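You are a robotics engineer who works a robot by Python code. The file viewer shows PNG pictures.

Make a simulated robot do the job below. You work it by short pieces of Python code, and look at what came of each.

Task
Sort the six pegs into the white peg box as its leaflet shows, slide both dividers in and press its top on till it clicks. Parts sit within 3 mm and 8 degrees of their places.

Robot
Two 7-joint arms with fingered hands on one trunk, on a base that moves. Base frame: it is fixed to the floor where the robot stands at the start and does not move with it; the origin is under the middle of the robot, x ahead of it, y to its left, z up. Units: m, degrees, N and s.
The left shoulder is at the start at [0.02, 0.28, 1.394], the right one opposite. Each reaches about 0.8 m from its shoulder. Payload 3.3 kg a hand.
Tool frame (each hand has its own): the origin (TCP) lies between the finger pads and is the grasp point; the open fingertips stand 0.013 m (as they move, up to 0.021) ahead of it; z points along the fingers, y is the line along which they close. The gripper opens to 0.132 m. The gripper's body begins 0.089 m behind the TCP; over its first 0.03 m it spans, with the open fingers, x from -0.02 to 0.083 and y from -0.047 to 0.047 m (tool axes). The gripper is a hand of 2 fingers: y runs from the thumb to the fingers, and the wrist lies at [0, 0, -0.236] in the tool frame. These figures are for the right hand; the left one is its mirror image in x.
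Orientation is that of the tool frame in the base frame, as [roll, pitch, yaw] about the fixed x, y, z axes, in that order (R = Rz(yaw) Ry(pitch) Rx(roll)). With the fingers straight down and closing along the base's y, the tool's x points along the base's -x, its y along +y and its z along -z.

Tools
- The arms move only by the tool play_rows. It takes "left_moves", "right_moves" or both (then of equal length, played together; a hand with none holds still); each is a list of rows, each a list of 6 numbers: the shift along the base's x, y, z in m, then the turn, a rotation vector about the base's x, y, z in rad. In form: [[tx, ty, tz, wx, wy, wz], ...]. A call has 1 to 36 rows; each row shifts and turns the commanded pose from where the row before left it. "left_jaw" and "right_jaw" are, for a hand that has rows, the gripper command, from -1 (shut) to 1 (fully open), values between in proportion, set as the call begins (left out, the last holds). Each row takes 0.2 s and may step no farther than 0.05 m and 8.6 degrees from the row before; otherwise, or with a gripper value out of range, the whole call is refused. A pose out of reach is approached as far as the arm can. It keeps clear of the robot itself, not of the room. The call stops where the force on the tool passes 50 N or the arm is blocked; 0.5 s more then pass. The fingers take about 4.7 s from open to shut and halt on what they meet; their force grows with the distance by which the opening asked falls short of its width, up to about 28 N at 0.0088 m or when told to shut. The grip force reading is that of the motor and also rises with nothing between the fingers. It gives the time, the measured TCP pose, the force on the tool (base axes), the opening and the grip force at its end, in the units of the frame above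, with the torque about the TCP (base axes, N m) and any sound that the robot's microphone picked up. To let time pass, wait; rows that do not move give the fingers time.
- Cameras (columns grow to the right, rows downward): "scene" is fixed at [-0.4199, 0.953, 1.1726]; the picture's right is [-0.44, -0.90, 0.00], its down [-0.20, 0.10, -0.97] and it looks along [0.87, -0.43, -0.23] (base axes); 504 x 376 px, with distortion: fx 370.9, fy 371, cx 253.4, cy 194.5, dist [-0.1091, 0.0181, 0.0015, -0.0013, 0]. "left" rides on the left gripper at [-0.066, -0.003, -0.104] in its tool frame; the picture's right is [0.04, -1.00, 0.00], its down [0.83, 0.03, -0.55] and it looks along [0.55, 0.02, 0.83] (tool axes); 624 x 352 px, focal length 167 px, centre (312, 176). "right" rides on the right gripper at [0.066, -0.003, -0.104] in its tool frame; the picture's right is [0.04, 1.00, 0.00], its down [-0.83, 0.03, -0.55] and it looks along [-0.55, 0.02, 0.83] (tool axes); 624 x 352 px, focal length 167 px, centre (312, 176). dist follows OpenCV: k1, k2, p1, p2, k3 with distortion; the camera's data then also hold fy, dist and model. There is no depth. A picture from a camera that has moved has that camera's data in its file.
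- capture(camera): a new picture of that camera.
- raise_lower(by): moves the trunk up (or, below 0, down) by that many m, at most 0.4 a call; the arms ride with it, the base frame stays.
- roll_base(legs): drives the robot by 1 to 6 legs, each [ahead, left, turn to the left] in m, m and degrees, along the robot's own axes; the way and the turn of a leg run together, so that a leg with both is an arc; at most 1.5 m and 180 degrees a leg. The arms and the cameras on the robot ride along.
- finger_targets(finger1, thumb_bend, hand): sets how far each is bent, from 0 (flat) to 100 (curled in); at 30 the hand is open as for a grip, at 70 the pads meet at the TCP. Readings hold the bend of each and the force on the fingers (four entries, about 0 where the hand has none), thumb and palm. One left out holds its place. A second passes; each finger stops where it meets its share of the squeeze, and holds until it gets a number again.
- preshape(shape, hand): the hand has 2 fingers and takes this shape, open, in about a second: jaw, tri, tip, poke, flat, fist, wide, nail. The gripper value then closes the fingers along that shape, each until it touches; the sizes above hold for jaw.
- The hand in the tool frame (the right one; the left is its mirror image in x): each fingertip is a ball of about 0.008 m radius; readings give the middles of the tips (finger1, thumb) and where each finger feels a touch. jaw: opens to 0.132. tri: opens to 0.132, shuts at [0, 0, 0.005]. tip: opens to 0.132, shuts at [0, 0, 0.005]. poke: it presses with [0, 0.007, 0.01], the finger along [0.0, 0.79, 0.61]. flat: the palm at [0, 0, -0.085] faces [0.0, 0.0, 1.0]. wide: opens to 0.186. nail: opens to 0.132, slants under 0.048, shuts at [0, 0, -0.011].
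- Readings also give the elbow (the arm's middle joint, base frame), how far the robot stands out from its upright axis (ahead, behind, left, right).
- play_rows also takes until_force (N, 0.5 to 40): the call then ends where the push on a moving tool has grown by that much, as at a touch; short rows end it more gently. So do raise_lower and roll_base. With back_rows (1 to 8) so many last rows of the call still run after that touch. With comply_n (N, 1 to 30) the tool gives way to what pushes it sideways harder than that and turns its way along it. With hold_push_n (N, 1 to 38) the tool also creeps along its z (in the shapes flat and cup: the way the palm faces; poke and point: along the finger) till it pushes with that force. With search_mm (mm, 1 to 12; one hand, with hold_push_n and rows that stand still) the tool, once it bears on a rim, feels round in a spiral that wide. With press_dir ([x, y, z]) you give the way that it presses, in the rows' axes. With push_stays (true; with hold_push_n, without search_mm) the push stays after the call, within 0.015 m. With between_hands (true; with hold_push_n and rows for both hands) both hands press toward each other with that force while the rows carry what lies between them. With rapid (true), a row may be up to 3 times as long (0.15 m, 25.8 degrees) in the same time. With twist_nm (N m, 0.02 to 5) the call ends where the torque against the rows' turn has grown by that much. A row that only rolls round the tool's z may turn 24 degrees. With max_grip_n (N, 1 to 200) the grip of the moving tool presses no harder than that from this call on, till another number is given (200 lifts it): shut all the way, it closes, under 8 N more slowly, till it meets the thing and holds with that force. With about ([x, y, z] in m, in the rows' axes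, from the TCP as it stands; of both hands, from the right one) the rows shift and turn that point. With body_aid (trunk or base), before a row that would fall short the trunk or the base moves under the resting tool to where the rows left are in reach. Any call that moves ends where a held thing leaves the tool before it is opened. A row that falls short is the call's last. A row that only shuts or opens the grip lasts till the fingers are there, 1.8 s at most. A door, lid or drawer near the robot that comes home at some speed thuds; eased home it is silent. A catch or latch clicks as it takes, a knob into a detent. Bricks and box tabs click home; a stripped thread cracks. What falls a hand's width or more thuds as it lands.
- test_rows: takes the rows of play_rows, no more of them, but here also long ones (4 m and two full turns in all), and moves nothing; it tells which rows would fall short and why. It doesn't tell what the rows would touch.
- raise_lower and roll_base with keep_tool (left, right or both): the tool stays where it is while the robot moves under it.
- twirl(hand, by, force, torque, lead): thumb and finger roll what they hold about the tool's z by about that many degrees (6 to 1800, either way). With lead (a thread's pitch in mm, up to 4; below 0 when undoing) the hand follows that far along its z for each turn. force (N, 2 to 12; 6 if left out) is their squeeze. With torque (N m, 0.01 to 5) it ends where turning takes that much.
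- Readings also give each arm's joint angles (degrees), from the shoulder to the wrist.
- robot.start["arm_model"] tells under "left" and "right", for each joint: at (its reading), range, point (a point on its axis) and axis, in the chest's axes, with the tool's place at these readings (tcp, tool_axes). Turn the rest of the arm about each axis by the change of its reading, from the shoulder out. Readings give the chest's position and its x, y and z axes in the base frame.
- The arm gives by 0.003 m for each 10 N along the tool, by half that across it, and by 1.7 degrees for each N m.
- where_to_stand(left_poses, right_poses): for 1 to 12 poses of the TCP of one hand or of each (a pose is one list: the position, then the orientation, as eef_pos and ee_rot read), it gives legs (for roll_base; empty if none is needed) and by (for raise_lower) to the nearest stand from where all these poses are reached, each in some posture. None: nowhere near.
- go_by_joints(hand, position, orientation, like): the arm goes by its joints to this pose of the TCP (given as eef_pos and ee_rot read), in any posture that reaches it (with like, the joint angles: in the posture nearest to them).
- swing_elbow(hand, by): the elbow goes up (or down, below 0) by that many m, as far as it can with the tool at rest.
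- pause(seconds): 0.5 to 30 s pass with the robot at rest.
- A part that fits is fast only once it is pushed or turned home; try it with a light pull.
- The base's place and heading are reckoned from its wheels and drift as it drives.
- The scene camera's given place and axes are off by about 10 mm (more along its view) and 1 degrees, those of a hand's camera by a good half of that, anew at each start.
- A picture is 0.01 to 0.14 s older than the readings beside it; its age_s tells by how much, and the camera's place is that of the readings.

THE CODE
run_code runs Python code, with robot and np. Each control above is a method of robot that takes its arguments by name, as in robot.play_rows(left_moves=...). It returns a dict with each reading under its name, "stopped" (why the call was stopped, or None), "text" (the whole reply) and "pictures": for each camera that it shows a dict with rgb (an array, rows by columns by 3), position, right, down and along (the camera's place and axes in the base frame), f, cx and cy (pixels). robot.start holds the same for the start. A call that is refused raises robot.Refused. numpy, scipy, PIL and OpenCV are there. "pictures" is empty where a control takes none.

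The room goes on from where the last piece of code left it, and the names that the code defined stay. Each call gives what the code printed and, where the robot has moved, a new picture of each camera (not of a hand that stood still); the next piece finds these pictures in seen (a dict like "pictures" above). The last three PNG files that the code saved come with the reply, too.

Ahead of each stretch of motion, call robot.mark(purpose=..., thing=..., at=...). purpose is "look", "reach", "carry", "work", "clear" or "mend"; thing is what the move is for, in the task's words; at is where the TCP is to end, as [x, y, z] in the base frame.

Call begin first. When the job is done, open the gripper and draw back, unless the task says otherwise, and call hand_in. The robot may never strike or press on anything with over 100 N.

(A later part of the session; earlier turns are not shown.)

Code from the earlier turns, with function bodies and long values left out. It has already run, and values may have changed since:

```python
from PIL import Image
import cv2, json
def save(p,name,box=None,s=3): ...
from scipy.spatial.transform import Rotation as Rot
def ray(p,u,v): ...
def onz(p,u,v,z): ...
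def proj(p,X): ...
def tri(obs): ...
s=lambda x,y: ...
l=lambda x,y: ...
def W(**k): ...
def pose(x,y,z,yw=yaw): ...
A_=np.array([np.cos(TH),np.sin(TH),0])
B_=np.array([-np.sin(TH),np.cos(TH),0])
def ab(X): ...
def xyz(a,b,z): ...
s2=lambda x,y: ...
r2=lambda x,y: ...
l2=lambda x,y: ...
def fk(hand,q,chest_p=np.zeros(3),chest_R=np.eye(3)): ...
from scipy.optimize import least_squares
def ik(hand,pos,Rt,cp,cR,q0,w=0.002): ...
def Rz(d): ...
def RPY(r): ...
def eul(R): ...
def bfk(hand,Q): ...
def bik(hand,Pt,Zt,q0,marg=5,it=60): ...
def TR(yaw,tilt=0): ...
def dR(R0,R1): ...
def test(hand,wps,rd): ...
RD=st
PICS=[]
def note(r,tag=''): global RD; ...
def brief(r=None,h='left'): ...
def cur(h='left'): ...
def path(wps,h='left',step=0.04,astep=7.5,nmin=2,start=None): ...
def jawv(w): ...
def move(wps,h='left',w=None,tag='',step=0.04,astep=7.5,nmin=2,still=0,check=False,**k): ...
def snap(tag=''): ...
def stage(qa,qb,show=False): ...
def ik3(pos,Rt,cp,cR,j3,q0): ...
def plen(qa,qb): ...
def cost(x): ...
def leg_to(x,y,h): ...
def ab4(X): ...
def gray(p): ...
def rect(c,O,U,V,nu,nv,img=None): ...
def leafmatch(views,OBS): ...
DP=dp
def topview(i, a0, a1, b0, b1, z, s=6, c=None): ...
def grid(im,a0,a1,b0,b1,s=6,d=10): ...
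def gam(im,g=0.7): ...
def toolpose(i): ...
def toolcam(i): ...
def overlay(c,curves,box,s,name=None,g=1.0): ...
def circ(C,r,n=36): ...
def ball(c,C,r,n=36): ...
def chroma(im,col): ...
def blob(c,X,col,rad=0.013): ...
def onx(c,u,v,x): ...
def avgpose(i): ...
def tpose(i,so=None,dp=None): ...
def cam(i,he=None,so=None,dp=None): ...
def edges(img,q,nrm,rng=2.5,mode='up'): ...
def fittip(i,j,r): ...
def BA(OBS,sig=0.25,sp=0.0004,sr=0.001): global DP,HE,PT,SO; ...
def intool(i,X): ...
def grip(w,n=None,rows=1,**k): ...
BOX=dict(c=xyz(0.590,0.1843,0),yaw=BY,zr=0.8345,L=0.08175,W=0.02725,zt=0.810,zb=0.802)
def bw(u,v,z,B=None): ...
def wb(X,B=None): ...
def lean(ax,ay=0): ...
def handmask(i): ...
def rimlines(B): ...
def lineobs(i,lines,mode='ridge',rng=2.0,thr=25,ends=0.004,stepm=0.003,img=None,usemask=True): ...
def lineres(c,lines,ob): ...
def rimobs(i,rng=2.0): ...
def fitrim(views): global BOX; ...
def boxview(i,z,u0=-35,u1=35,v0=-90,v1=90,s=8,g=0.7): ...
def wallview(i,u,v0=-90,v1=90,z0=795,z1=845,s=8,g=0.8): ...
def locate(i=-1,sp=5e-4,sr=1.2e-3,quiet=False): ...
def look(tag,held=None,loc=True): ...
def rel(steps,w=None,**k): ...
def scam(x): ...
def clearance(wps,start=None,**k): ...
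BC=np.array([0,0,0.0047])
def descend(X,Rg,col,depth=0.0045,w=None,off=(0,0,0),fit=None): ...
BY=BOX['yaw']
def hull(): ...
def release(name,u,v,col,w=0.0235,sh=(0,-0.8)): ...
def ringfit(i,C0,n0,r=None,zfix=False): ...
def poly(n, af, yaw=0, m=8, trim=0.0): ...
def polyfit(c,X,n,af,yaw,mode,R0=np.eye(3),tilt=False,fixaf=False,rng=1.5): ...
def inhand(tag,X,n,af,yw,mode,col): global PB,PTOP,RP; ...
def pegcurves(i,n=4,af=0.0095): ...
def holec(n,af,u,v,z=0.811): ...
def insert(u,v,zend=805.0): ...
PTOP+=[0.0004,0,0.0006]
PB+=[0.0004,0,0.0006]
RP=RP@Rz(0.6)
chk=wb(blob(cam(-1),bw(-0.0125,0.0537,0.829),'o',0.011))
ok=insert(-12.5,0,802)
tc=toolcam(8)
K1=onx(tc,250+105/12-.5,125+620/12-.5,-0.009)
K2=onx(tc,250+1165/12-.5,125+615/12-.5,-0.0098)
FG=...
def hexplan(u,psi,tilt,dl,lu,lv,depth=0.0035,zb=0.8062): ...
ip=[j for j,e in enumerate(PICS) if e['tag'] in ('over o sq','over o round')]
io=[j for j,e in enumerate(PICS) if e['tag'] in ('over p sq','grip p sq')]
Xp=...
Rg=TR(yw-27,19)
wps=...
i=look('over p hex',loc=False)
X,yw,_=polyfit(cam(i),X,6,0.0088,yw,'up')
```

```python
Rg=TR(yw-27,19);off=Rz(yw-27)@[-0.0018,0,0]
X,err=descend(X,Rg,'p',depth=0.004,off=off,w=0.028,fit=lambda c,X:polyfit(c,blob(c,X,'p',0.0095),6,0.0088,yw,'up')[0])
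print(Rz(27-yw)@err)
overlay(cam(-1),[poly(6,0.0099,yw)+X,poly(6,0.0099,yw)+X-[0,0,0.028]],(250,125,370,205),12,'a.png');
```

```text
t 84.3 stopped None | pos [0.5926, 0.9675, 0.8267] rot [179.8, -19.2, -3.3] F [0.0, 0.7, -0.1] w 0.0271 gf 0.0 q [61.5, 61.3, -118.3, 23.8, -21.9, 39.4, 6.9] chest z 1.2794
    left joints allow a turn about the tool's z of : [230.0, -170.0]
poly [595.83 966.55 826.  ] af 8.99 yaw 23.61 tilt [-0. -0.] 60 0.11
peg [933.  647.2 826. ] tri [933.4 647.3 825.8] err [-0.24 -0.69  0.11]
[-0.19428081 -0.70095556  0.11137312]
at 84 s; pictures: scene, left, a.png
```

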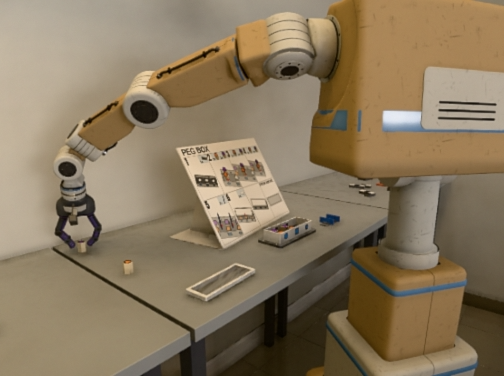

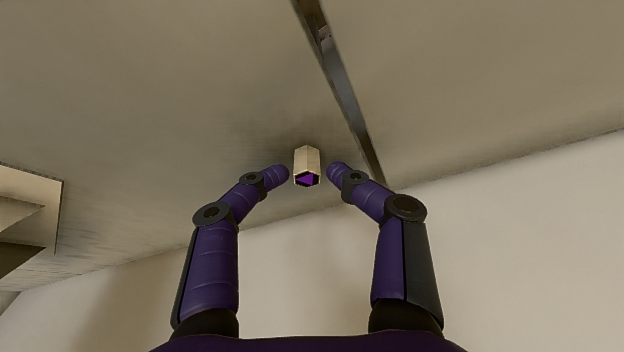

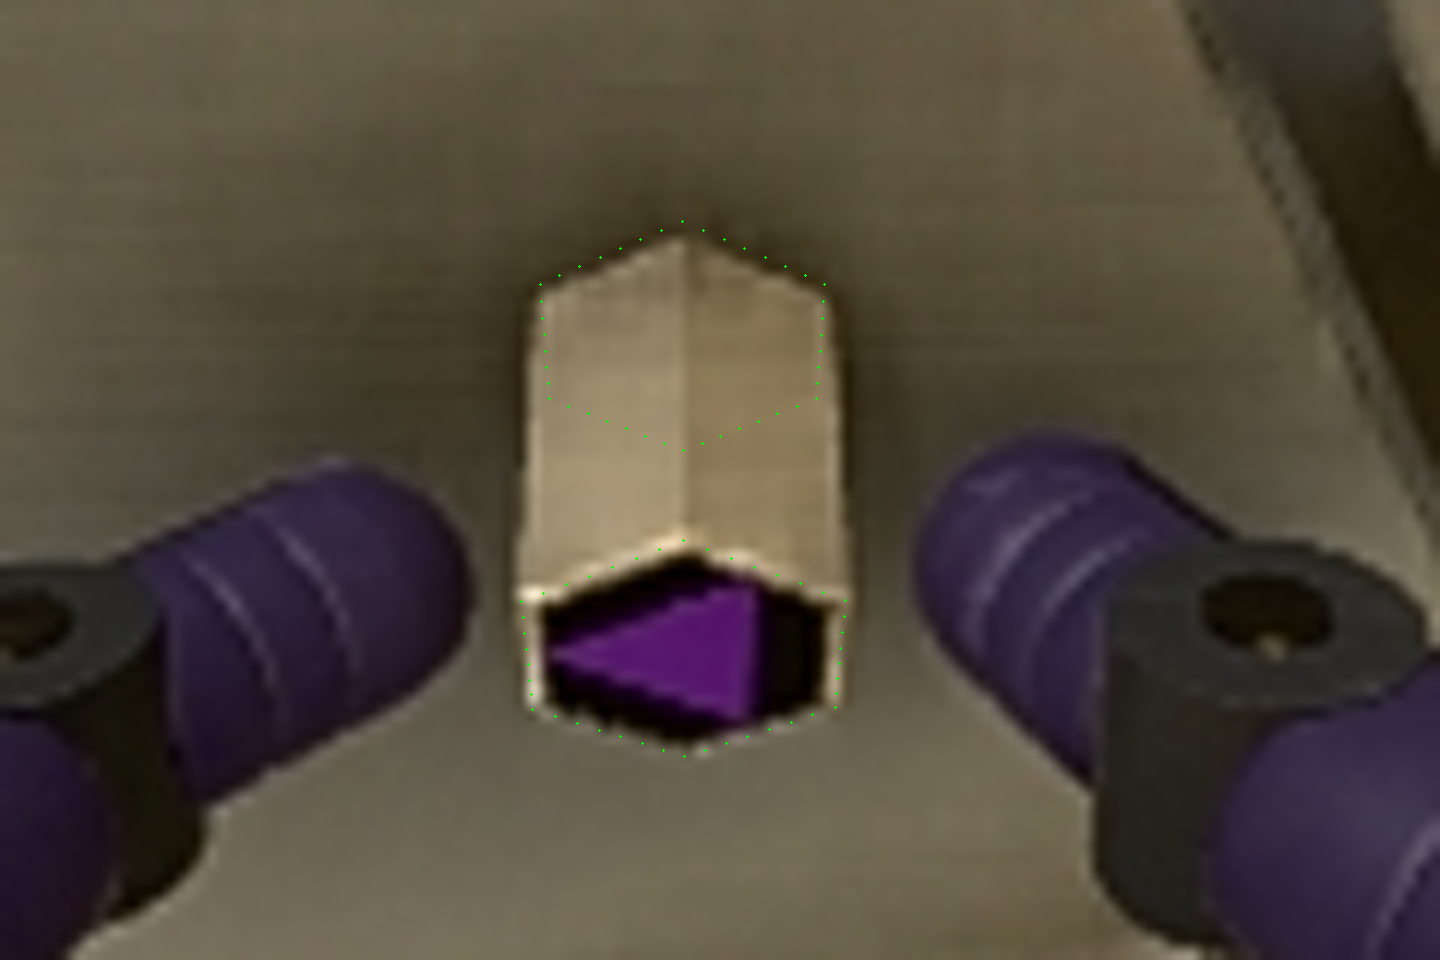

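```python
grip(0,10,rows=2)
X,yw=inhand('grip p hex',X,6,0.0089,yw,'up','p')
overlay(cam(-1),pegcurves(-1,6,0.0099),(250,125,370,205),12,'b.png')
def fingerclear(u,lu,lv,zb=0.8062):
    R=Rot.from_rotvec(np.radians([-lv,lu,0])).as_matrix()@RP.T;p=np.array([u,-0.0537,zb])-R@PB;out=[]
    for a,b,r_ in FG:
        X=(a+np.linspace(0,1,20)[:,None]*(b-a))@R.T+p;up=np.maximum(X[:,2]-0.8351,0)
        dl_=np.hypot(np.maximum(0.0263-np.abs(X[:,0]),0),up).min()-r_;de=np.hypot(np.maximum(0.0805-np.abs(X[:,1]),0),up).min()-r_
        NB=poly(6,0.0099,0,12)+[-u,-0.0537,0.829];dn=np.linalg.norm(X[:,None]-NB[None],axis=2).min()-r_
        out.append(np.round([dl_*1e3,de*1e3,dn*1e3],1).tolist())
    return out
print(eul(RP.T),fingerclear(0.0125,-3.7,4),fingerclear(0.0125,-4.3,3.5))
```

```text
t 85.6 stopped None | pos [0.5927, 0.9673, 0.8266] rot [179.9, -19.3, -3.2] F [1.0, -0.2, -0.2] w 0.017 gf 10.3 q [61.6, 61.4, -118.2, 24.0, -22.0, 39.2, 6.9] chest z 1.2794
    left_mean force : [-0.13, -0.22, 0.02]
    left_touch : [[0.0009, 0.011, 0.0044], [-0.0005, -0.0089, 0.0032]]
    right_mean force : [0.06, 0.11, 0.06]
    left joints allow a turn about the tool's z of : [230.0, -170.0]
   tips [[-0.0004, 0.0163, 0.005], [-0.0004, -0.0144, 0.0043]] [8.9, 0.1, 0.0, 0.0, 8.9, 0.1] [65.0, 65.0]
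poly [596.67 966.1  826.  ] af 9.1 yaw 24.96 tilt [-0. -0.] 60 0.16
[3.54 0.99 1.54] [-5.71  0.92 27.97] [-170.5  -16.9  -29.6]
[179.85019555 -19.28621866 -28.17312819] [[9.8, 1.9, -1.5], [0.5, 36.4, 14.6]] [[9.2, 1.4, -1.5], [0.7, 36.2, 14.2]]
at 86 s; pictures: scene, left, b.png
```

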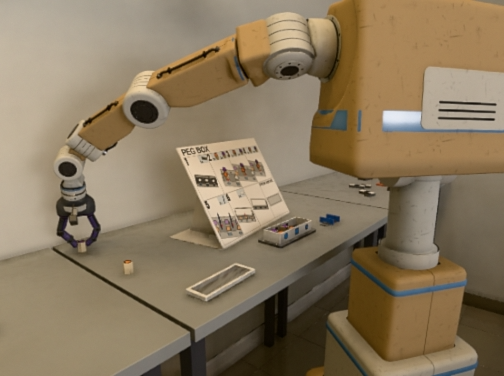

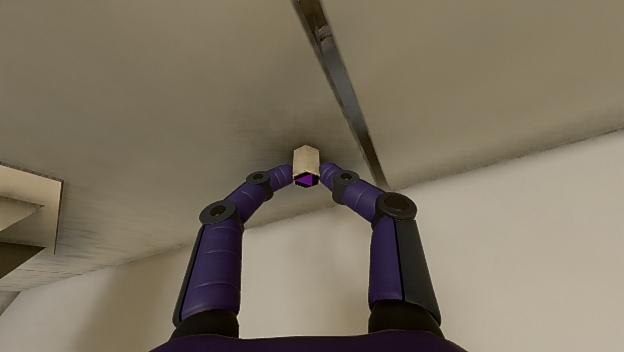

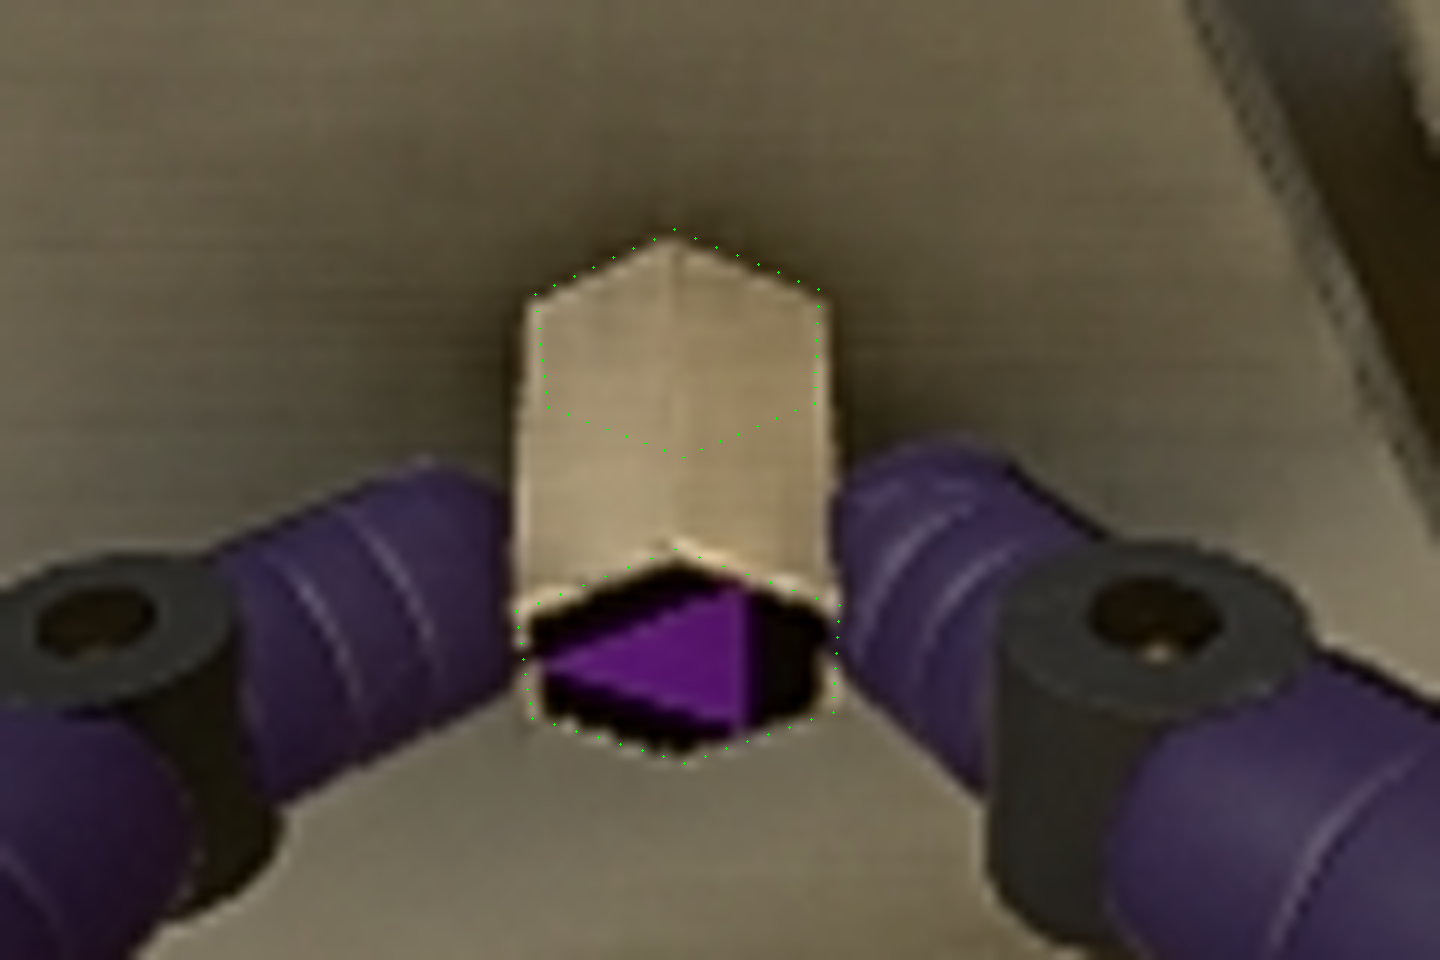

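```python
Rt=lean(-3.7,-4)@Rz(BY)@RP.T;hole=bw(0.0127,-0.0539,0.811);pt=hole+[0,0,0.031]-Rt@PB
p,R=tpose(-1)
wps=[(p+[0,0,0.02],R),(xyz(0.89,0.62,0.878),R),(xyz(0.70,0.51,0.888),R),(xyz(0.615,0.35,0.888),R),(pt+[0,0,0.008]+0.02*B_,Rt),(pt,Rt)]
print(clearance(wps));assert clearance(wps)>0.025
robot.mark(purpose='carry',thing='purple hex peg',at=(hole-[0,0,0.005]-Rt@PB).tolist())
r=move(wps,step=0.036,start=(p,R),check=True,still=1)
i=look('hover p hex',hull());p,R=tpose(i);print(wb(p+R@PB),eul(Rz(-BY)@R@RP).round(2))
polyfit(toolcam(i),PTOP,6,0.009,0,'up',R0=RP)
def rimdots(): return [np.linspace(bw(a*u1,b*v1,0.8351),bw(c*u1,d*v1,0.8351),30) for u1,v1 in ((0.0263,0.0805),(0.0287,0.0829)) for a,b,c,d in ((-1,-1,-1,1),(1,-1,1,1),(-1,-1,1,-1),(-1,1,1,1))]
def seated(): return [holec(4,0.0095,u,0.1,0.829) for u in (12.4,-12.7)]+[circ(bw(u,0.0539,0.829),0.0103) for u in (0.0125,-0.0126)]
overlay(cam(i),[holec(6,0.0107,12.5,-53.7)]+pegcurves(i,6,0.0099)+rimdots()+seated(),(255,95,455,205),8,'b.png',0.7);
```

```text
0.021
Traceback (most recent call last):
  File "code50", line 5, in <module>
    print(clearance(wps));assert clearance(wps)>0.025
                                 ^^^^^^^^^^^^^^^^^^^^
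AssertionError
at 86 s; pictures: none, as the robot has not moved
```

```python
wps=[(p+[0,0,0.02],R),(xyz(0.89,0.62,0.878),R),(xyz(0.69,0.515,0.888),R),(xyz(0.603,0.36,0.888),R),(pt+[0,0,0.008]+0.02*B_,Rt),(pt,Rt)]
print(clearance(wps));assert clearance(wps)>0.025
robot.mark(purpose='carry',thing='purple hex peg',at=(hole-[0,0,0.005]-Rt@PB).tolist())
r=move(wps,step=0.036,start=(p,R),check=True,still=1)
i=look('hover p hex',hull());p,R=tpose(i);print(wb(p+R@PB),eul(Rz(-BY)@R@RP).round(2))
polyfit(toolcam(i),PTOP,6,0.009,0,'up',R0=RP)
def rimdots(): return [np.linspace(bw(a*u1,b*v1,0.8351),bw(c*u1,d*v1,0.8351),30) for u1,v1 in ((0.0263,0.0805),(0.0287,0.0829)) for a,b,c,d in ((-1,-1,-1,1),(1,-1,1,1),(-1,-1,1,-1),(-1,1,1,1))]
def seated(): return [holec(4,0.0095,u,0.1,0.829) for u in (12.4,-12.7)]+[circ(bw(u,0.0539,0.829),0.0103) for u in (0.0125,-0.0126)]
overlay(cam(i),[holec(6,0.0107,12.5,-53.7)]+pegcurves(i,6,0.0099)+rimdots()+seated(),(255,95,455,205),8,'b.png',0.7);
```

```text
0.034
t 91.1 stopped None | pos [0.4949, 0.3634, 0.87] rot [178.4, -24.3, -3.5] F [-0.1, 0.6, -1.0] w 0.0169 gf 9.7 q [90.3, 2.3, -122.9, 105.0, -65.3, -31.9, 111.2] chest z 1.2803
    left_touch : [[-0.0008, 0.0102, 0.0055], [-0.0008, -0.0091, 0.004]]
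    left joints allow a turn about the tool's z of : [290.0, -70.0]
dp [  0.16  -0.2   -0.12   0.65 -10.15   0.81] [(42, 0.21), (40, -0.3), (13, 0.29), (12, -0.16)]
[ 13.02 -54.97 841.72] [-3.79 -4.31 -0.14]
poly [3.65 1.02 1.54] af 9.04 yaw 0.28 tilt [0. 0.] 60 0.2
at 91 s; pictures: scene, left, b.png
```

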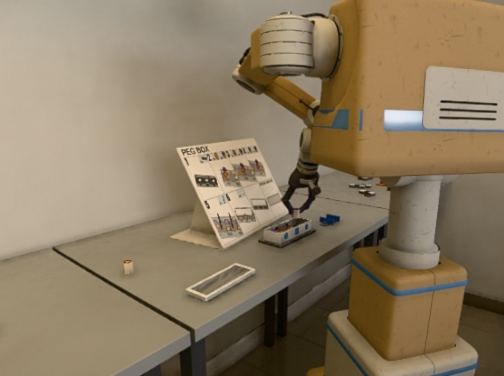

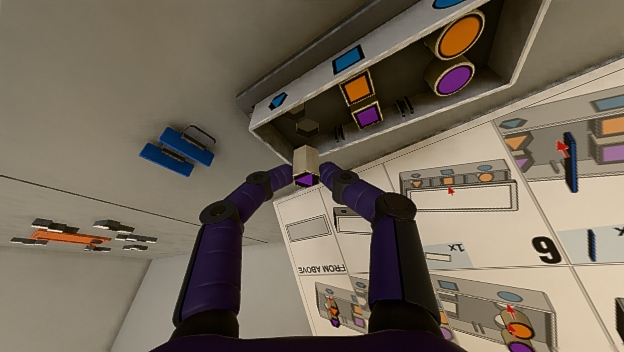

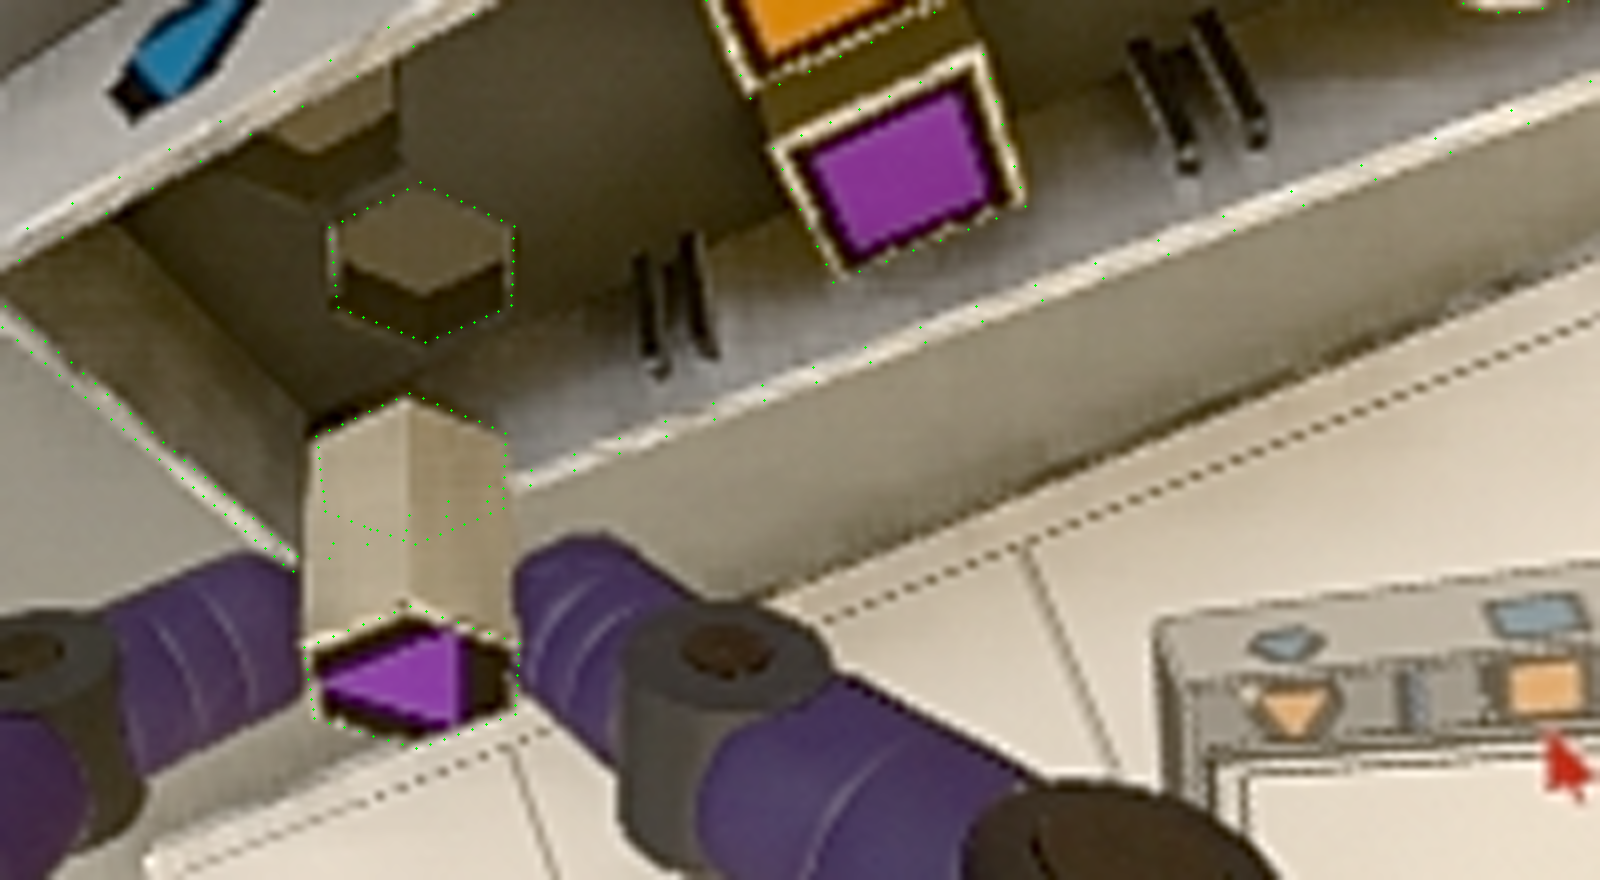

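```python
LM={'pr':([12.5,53.9,829.],'p',13),'or':([-12.6,54,829.],'o',21),'ps':([12.4,0.3,829.],'p',None),'os':([-12.7,0.1,829.],'o',None)}
tags=[e['tag'] for e in PICS];print(list(enumerate(tags)))
LM['ps']=(LM['ps'][0],'p',tags.index('above purple square peg'));LM['os']=(LM['os'][0],'o',tags.index('above orange square peg'));LM['or']=(LM['or'][0],'o',tags.index('above orange round peg'))
def lmobs(i):
    c=cam(i);m=handmask(i);out={}
    for k,(X,col,i0) in LM.items():
        if i<i0: continue
        Xw=bw(*(np.array(X)/1e3));q=proj(c,circ(Xw,0.008)).round().astype(int)
        if q.min()<2 or q[:,0].max()>621 or q[:,1].max()>349 or m[q[:,1],q[:,0]].any(): continue
        cu=wb(c['position']);uh=-26.3+(-26.3-cu[0])*6.1/(cu[2]-835.1)
        if uh>X[0]-7.8: continue
        out[k]=proj(c,blob(c,Xw,col,0.0115))[0]
    return out
def edgelines(B):
    L,W,z,t=B['L'],B['W'],B['zr'],B.get('t',0.0012);f=lambda a,b,c,d:(bw(a,b,z,B),bw(c,d,z,B))
    return [f(-W+t,-L,-W+t,L),f(W+t,-L,W+t,L),f(-W,-L+t,W,-L+t),f(-W,-L-t,W,-L-t),f(-W,L-t,W,L-t),f(-W,L+t,W,L+t)]
def edgeobs(i,rng=2.0):
    c=cam(i);ln=edgelines(BOX);mid=edgelines(dict(BOX,t=0));modes=[]
    for (A,B),(A0,B0) in zip(ln,mid):
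        a,b=proj(c,[A,B]);d=b-a;n=np.array([-d[1],d[0]]);modes.append('up' if (proj(c,(A0+B0)/2)[0]-proj(c,(A+B)/2)[0])@n>0 else 'down')
    return lineobs(i,ln,modes,rng,thr=25,ends=0.005)
rob=lambda r_,s_=0.4:np.sign(r_)*s_*np.sqrt(2*(np.sqrt(1+(r_/s_)**2)-1))
def boxres(c,B,eo,lo,LP):
    return np.concatenate([rob(r_)/1.0 for r_ in lineres(c,edgelines(B),eo)]+[rob(proj(c,bw(*LP[k],B))[0]-lo[k])/0.2 for k in lo])
views=[j for j,t in enumerate(tags) if t.split()[0] in ('hover','pre','above','in')]+[5,6,7]
DP[len(PICS)-1]=np.zeros(6)
EO={j:edgeobs(j) for j in views};LO={j:lmobs(j) for j in views};keys=list(LM);L0=np.array([LM[k][0] for k in keys])/1e3
def un(x): return dict(BOX,c=np.array([x[0],x[1],0]),yaw=np.degrees(x[2]),zr=x[3],L=x[4],W=x[5],t=x[6]),dict(zip(keys,x[7:19].reshape(4,3))),{j:x[19+6*n:25+6*n] for n,j in enumerate(views)}
def f(x):
    B,LP,dp=un(x)
    return np.concatenate([boxres(cam(j,dp=dp),B,EO[j],LO[j],LP) for j in views]+[dp[j]/([4e-4]*3+[1e-3]*3) for j in views]+[(x[7:19]-L0.ravel())/0.001])
o=least_squares(f,np.r_[BOX['c'][:2],np.radians(BOX['yaw']),BOX['zr'],BOX['L'],BOX['W'],0.0012,L0.ravel(),np.zeros(6*len(views))],x_scale=1e-3,max_nfev=10)
B2,LP,dp=un(o.x);print(wb(B2['c']),{k:np.round(v,5) for k,v in B2.items()},{k:(v*1e3).round(2) for k,v in LP.items()})
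for j in views: print(j,(dp[j]*1e3).round(1),[(len(r_),round(float(np.median(r_)),1)) for r_ in lineres(cam(j,dp=dp),edgelines(B2),EO[j])],{k:(proj(cam(j,dp=dp),bw(*LP[k],B2))[0]-v).round(1).tolist() for k,v in LO[j].items()})
p,R=tpose(-1,dp=dp);print(wb(p+R@PB,B2))
```

```text
[(0, 'start'), (1, 'stage0'), (2, 'stage1'), (3, 'stage2'), (4, 'stand1 high'), (5, 'stand1 low'), (6, 'over p round'), (7, 'at p round'), (8, 'grip p round'), (9, 'hover p round'), (10, 'pre p round'), (11, 'in p round'), (12, 'rel p round'), (13, 'above p round'), (14, 'over o round'), (15, 'at'), (16, 'grip o round'), (17, 'hover o round'), (18, 'pre'), (19, 'in'), (20, 'in'), (21, 'above orange round peg'), (22, 'over p sq'), (23, 'at'), (24, 'grip p sq'), (25, 'hover p sq'), (26, 'pre'), (27, 'in'), (28, 'above purple square peg'), (29, 'over o sq'), (30, 'at'), (31, 'grip o sq'), (32, 'hover o sq'), (33, 'pre'), (34, 'in'), (35, 'above orange square peg'), (36, 'over p hex'), (37, 'at'), (38, 'grip p hex'), (39, 'hover p hex')]
[-0.7   0.51  0.  ] {'c': array([0.466  , 0.40511, 0.     ]), 'yaw': np.float64(24.47871), 'zr': np.float64(0.83544), 'L': np.float64(0.08151), 'W': np.float64(0.02752), 'zt': np.float64(0.811), 'zb': np.float64(0.801), 't': np.float64(0.00153)} {'pr': array([ 12.56,  53.84, 829.41]), 'or': array([-12.6 ,  53.88, 829.18]), 'ps': array([ 12.63,   0.29, 829.14]), 'os': array([-12.51,   0.09, 829.22])}
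9 [-0.2  0.3  0.6 -0.2 -0.1  0.1] [(52, -0.0), (21, -0.1), (15, -0.1), (15, 0.0), (12, 0.1), (13, 0.5)] {}
10 [-0.3 -0.5 -0.2  0.1  0.1 -0.4] [(52, 0.0), (17, 0.1), (15, -0.2), (15, 0.1), (10, -0.4), (10, 0.1)] {}
11 [ 0.3  0.   0.5 -0.3 -0.1  0.1] [(52, -0.0), (22, -0.0), (15, -0.2), (15, 0.1), (8, -0.3), (9, 0.2)] {}
13 [ 0.  -0.3  0.6 -0.5 -0.2 -0. ] [(52, 0.0), (26, -0.1), (15, -0.2), (15, -0.1), (13, -0.1), (13, 0.2)] {'pr': [0.1, -0.0]}
17 [-0.8 -0.2 -0.6  0.2  0.3 -0.3] [(48, 0.2), (13, -0.1), (15, 0.8), (15, -0.1), (7, -0.2), (7, 0.1)] {}
18 [-0.  -0.7  0.7 -0.4 -0.3 -0.3] [(39, 0.1), (24, -0.0), (15, -0.4), (15, -0.2), (1, -0.2), (2, 0.2)] {}
19 [-0.6 -0.  -0.7  0.2  0.2 -0.1] [(32, 0.1), (25, 0.1), (15, -0.2), (15, 0.2), (1, -0.2), (2, 0.5)] {}
20 [ 0.1 -0.   0.2 -0.1 -0.   0. ] [(30, -0.0), (27, -0.0), (15, -0.3), (15, 0.1), (0, nan), (0, nan)] {}
21 [ 0.1 -0.   0.2 -0.  -0.1  0. ] [(52, 0.0), (19, -0.1), (15, -0.1), (15, -0.1), (8, -0.2), (8, 0.1)] {'pr': [-0.0, 0.0], 'or': [0.0, 0.0]}
25 [0.1 0.5 0.2 0.1 0.1 0.1] [(52, -0.1), (14, 0.1), (15, -0.0), (15, -0.0), (15, 0.0), (15, -0.1)] {'pr': [0.0, -0.1], 'or': [0.1, 0.0]}
26 [ 0.6 -0.3  0.1 -0.3 -0.1  0.3] [(52, -0.1), (3, -1.0), (15, -0.1), (15, -0.1), (15, 0.0), (15, -0.1)] {'or': [0.0, -0.0]}
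27 [ 0.4 -0.  -0.6 -0.1  0.  -0. ] [(52, -0.1), (13, 0.1), (15, -0.1), (15, 0.2), (15, -0.0), (15, -0.1)] {'or': [0.0, -0.0]}
28 [ 0.4 -0.6 -0.  -0.2 -0.1 -0.3] [(52, -0.0), (15, 0.1), (15, 0.1), (15, -0.2), (15, -0.0), (15, 0.1)] {'pr': [-0.1, 0.0], 'or': [-0.0, 0.0], 'ps': [-0.0, -0.0]}
32 [ 0.7  0.4 -0.2  0.1 -0.1 -0.1] [(50, -0.1), (0, nan), (13, 0.1), (14, 0.2), (15, -0.1), (15, -0.1)] {'or': [-0.0, 0.1]}
33 [-0.1  0.6  0.3  0.1  0.1  0.2] [(39, -0.0), (22, 0.0), (11, -0.0), (11, 0.0), (11, 0.3), (11, 0.1)] {}
34 [ 0.4 -0.1 -0.1 -0.2  0.   0. ] [(28, -0.1), (27, 0.0), (9, -0.1), (9, 0.1), (8, 0.2), (9, -0.1)] {}
35 [ 0.2  0.1 -0.3 -0.1 -0.2  0.3] [(52, 0.0), (18, -0.6), (12, 0.0), (12, 0.1), (13, -0.1), (14, -0.1)] {'or': [-0.0, -0.1], 'ps': [0.0, -0.0], 'os': [0.0, 0.0]}
39 [-0.2  0.2  0.1  0.4  0.1  0.1] [(43, -0.0), (40, 0.0), (12, 0.4), (11, 0.0), (12, 0.2), (11, 0.0)] {'pr': [-0.0, 0.0], 'or': [-0.1, -0.0], 'ps': [-0.0, 0.0], 'os': [-0.0, -0.0]}
5 [-0.4 -0.2 -0.1 -0.3  0.4  0.1] [(52, 0.0), (52, 0.0), (15, -0.0), (15, -0.0), (15, -0.0), (15, 0.1)] {}
6 [-0.2  0.5 -0.1  0.1  0.1  0.3] [(27, -0.0), (26, -0.0), (14, 0.2), (15, 0.2), (0, nan), (0, nan)] {}
7 [-0.6  0.4 -0.7 -0.1  0.5  0.4] [(24, 0.1), (19, 0.2), (15, 0.4), (15, -0.1), (9, 0.2), (10, 0.0)] {}
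[ 13.29 -54.85 841.86]
at 91 s; pictures: none, as the robot has not moved
```

```python
BOX=B2;BY=BOX['yaw'];DP.update(dp)
def locate(i=-1,sp=4.5e-4,sr=1.1e-3,quiet=False):
    i%=len(PICS);DP[i]=np.zeros(6)
    for it in range(2):
        eo=edgeobs(i,2.2);lo=lmobs(i)
        DP[i]=least_squares(lambda x:np.r_[boxres(cam(i,dp={i:x}),BOX,eo,lo,LP),x/([sp]*3+[sr]*3)],DP[i],x_scale=1e-3).x
    if not quiet: print('dp',(DP[i]*1000).round(2),[(len(r_),round(float(np.median(r_)),1)) for r_ in lineres(cam(i),edgelines(BOX),eo)],list(lo))
ok=insert(12.7,-53.8,806.0);print(ok)
polyfit(toolcam(-1),PTOP,6,0.009,0,'up',R0=RP)
overlay(cam(-1),[holec(6,0.0107,12.5,-53.7)]+pegcurves(-1,6,0.0099),(245,120,385,215),11,'a.png',0.7);
```

```text
t 92.2 stopped None | pos [0.4936, 0.3644, 0.8422] rot [178.4, -24.3, -3.6] F [0.2, -0.6, 0.1] w 0.0169 gf 10.2 q [86.2, 2.0, -124.9, 100.9, -62.0, -34.5, 107.7] chest z 1.2803
    left_touch : [[0.0001, 0.0114, 0.0056], [0.0002, -0.0107, 0.0042]]
    left joints allow a turn about the tool's z of : [290.0, -80.0]
dp [-0.38 -0.08 -0.26  0.27  0.52 -0.05] [(48, -0.0), (30, 0.4), (2, 0.4), (0, nan), (15, 0.3), (14, 0.1)] ['pr', 'or', 'ps', 'os']
[ 12.75 -53.31 814.23]
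t 93.8 stopped stopped in row 5 (left hand): the force on the tool changed by as much as was asked; the commanded pose now lies on the row's line, as far along as the tool got | pos [0.4945, 0.3639, 0.8381] rot [178.4, -24.3, -3.5] F [0.3, -1.1, 2.3] w 0.0171 gf 10.2 q [85.5, 2.1, -125.2, 100.0, -61.2, -34.8, 106.7] chest z 1.2803
    left_touch : [[-0.0006, 0.0106, 0.0053], [-0.0001, -0.0112, 0.0059]]
    left joints allow a turn about the tool's z of : [290.0, -80.0]
    stopped in row 5 (left hand) : the force on the tool changed by as much as was asked; the commanded pose now lies on the row's line, as far along as the tool got
dp [-0.82 -0.01 -0.34  0.23  0.31  0.3 ] [(45, -0.0), (31, 0.3), (1, 1.4), (0, nan), (14, 0.3), (12, -0.0)] ['pr', 'or', 'ps', 'os']
[ 13.02 -53.97 809.85]
False
poly [3.88 1.38 1.54] af 8.95 yaw -0.62 tilt [-0. -0.] 58 0.32
at 94 s; pictures: scene, left, a.png
```

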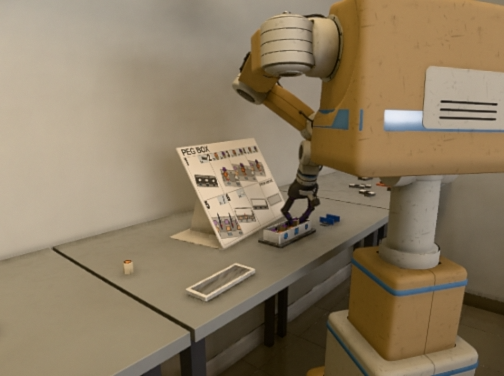

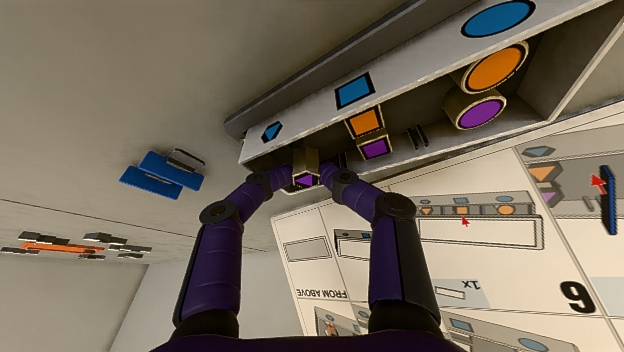

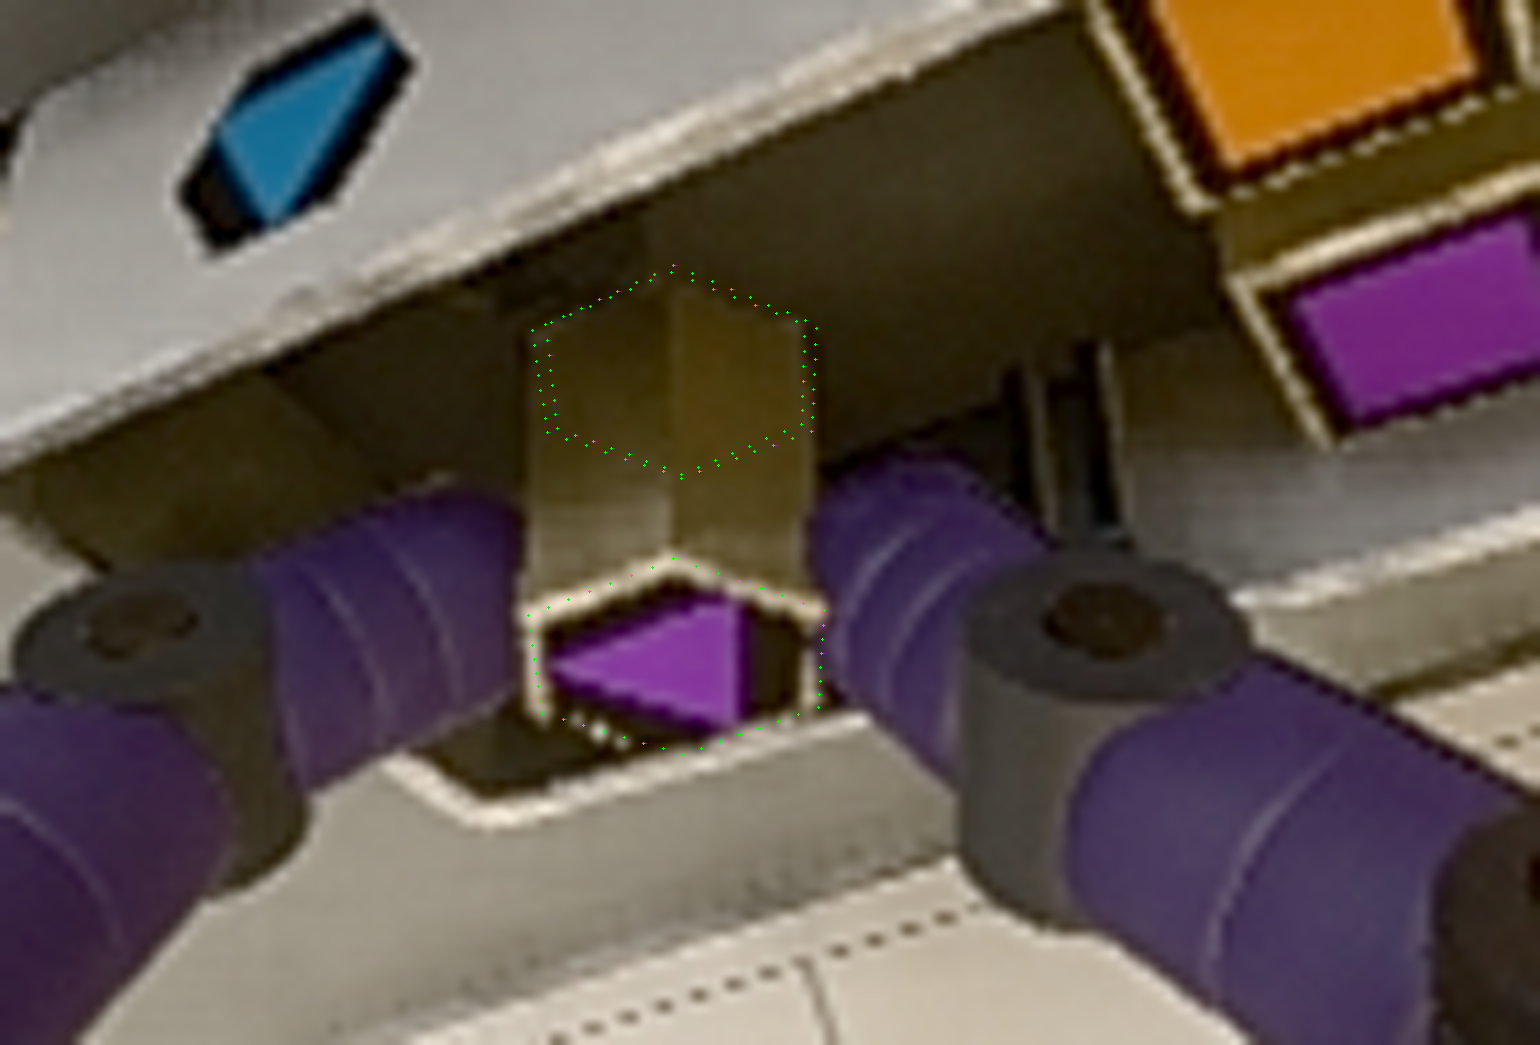

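```python
r=rel([(-0.5,0.6,0.3),(0,0,-0.6),(0,0,-1.1),(0,0,-1.1),(0,0,-1.1)],until_force=4)
i=look('in',hull());p,R=tpose(i);print(wb(p+R@PB),r['left_wrist_torque'])
polyfit(toolcam(-1),PTOP,6,0.009,0,'up',R0=RP)
overlay(cam(-1),[holec(6,0.0107,12.5,-53.7)]+pegcurves(-1,6,0.0099)[:1],(245,120,385,215),11,'a.png',0.6);
```

```text
t 95.3 stopped stopped in row 5 (left hand): the force on the tool changed by as much as was asked; the commanded pose now lies on the row's line, as far along as the tool got | pos [0.4942, 0.3642, 0.8393] rot [178.3, -24.4, -3.5] F [1.0, -0.8, 2.6] w 0.0171 gf 10.4 q [85.4, 2.2, -125.1, 100.3, -61.4, -35.1, 106.9] chest z 1.2803
    left_touch : [[0.0002, 0.0113, 0.005], [-0.0001, -0.0089, 0.0041]]
    left joints allow a turn about the tool's z of : [290.0, -80.0]
    stopped in row 5 (left hand) : the force on the tool changed by as much as was asked; the commanded pose now lies on the row's line, as far along as the tool got
dp [-0.71  0.06 -0.66 -0.21  0.28  0.47] [(47, -0.0), (31, 0.4), (2, -0.1), (0, nan), (14, 0.2), (12, 0.0)] ['pr', 'or', 'ps', 'os']
[ 12.58 -53.38 810.03] [-0.06, -0.03, -0.01]
poly [3.95 1.26 1.54] af 9.1 yaw -0.43 tilt [-0. -0.] 55 0.29
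at 95 s; pictures: scene, a.png
```

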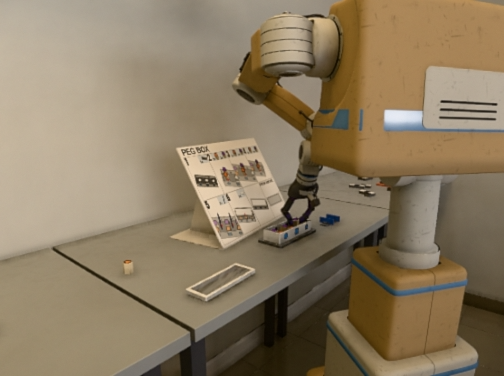

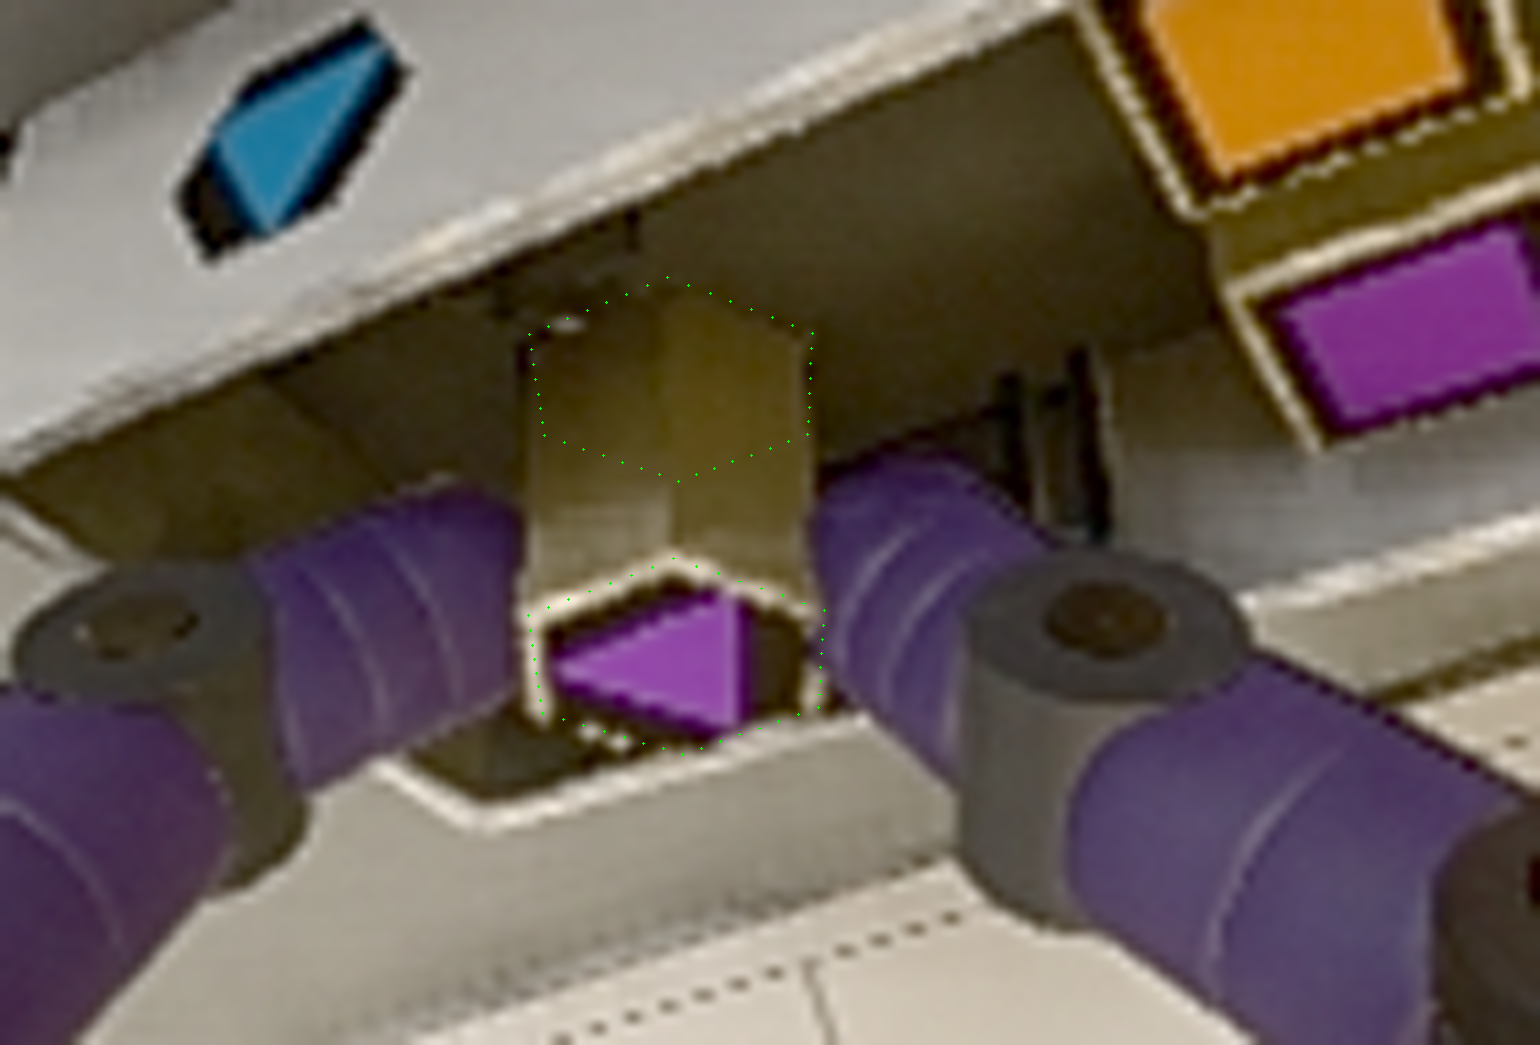

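```python
def enh(j,box=(286,138,326,178),s=20,hi=90,curves=()):
    c=cam(j);im=c['rgb'][box[1]:box[3],box[0]:box[2]].astype(np.float32)
    im=np.clip(im/hi,0,1)*255;im=cv2.resize(im.astype(np.uint8),None,fx=s,fy=s,interpolation=cv2.INTER_CUBIC)
    for X,col in zip(curves,((0,255,0),(255,0,0))):
        for u,v in (proj(c,X)+0.5-[box[0],box[1]])*s-0.5: cv2.circle(im,(int(round(u)),int(round(v))),2,col,-1)
    return im
N=len(PICS);cv_=lambda j:[holec(6,0.0107,12.55,-53.7),pegcurves(j,6,0.0102)[1]]
Image.fromarray(np.vstack([np.hstack([enh(39,(287,110,327,150),hi=130,curves=cv_(39)),enh(N-3,curves=cv_(N-3))]),np.hstack([enh(N-2,curves=cv_(N-2)),enh(N-1,curves=cv_(N-1))])])).save('a.png')
Image.fromarray(np.hstack([boxview(j,811.3,-28,28,-70,-38,s=16,g=0.6) for j in (25,26,27)])).save('b.png')
```

```text
at 95 s; pictures: a.png, b.png
```

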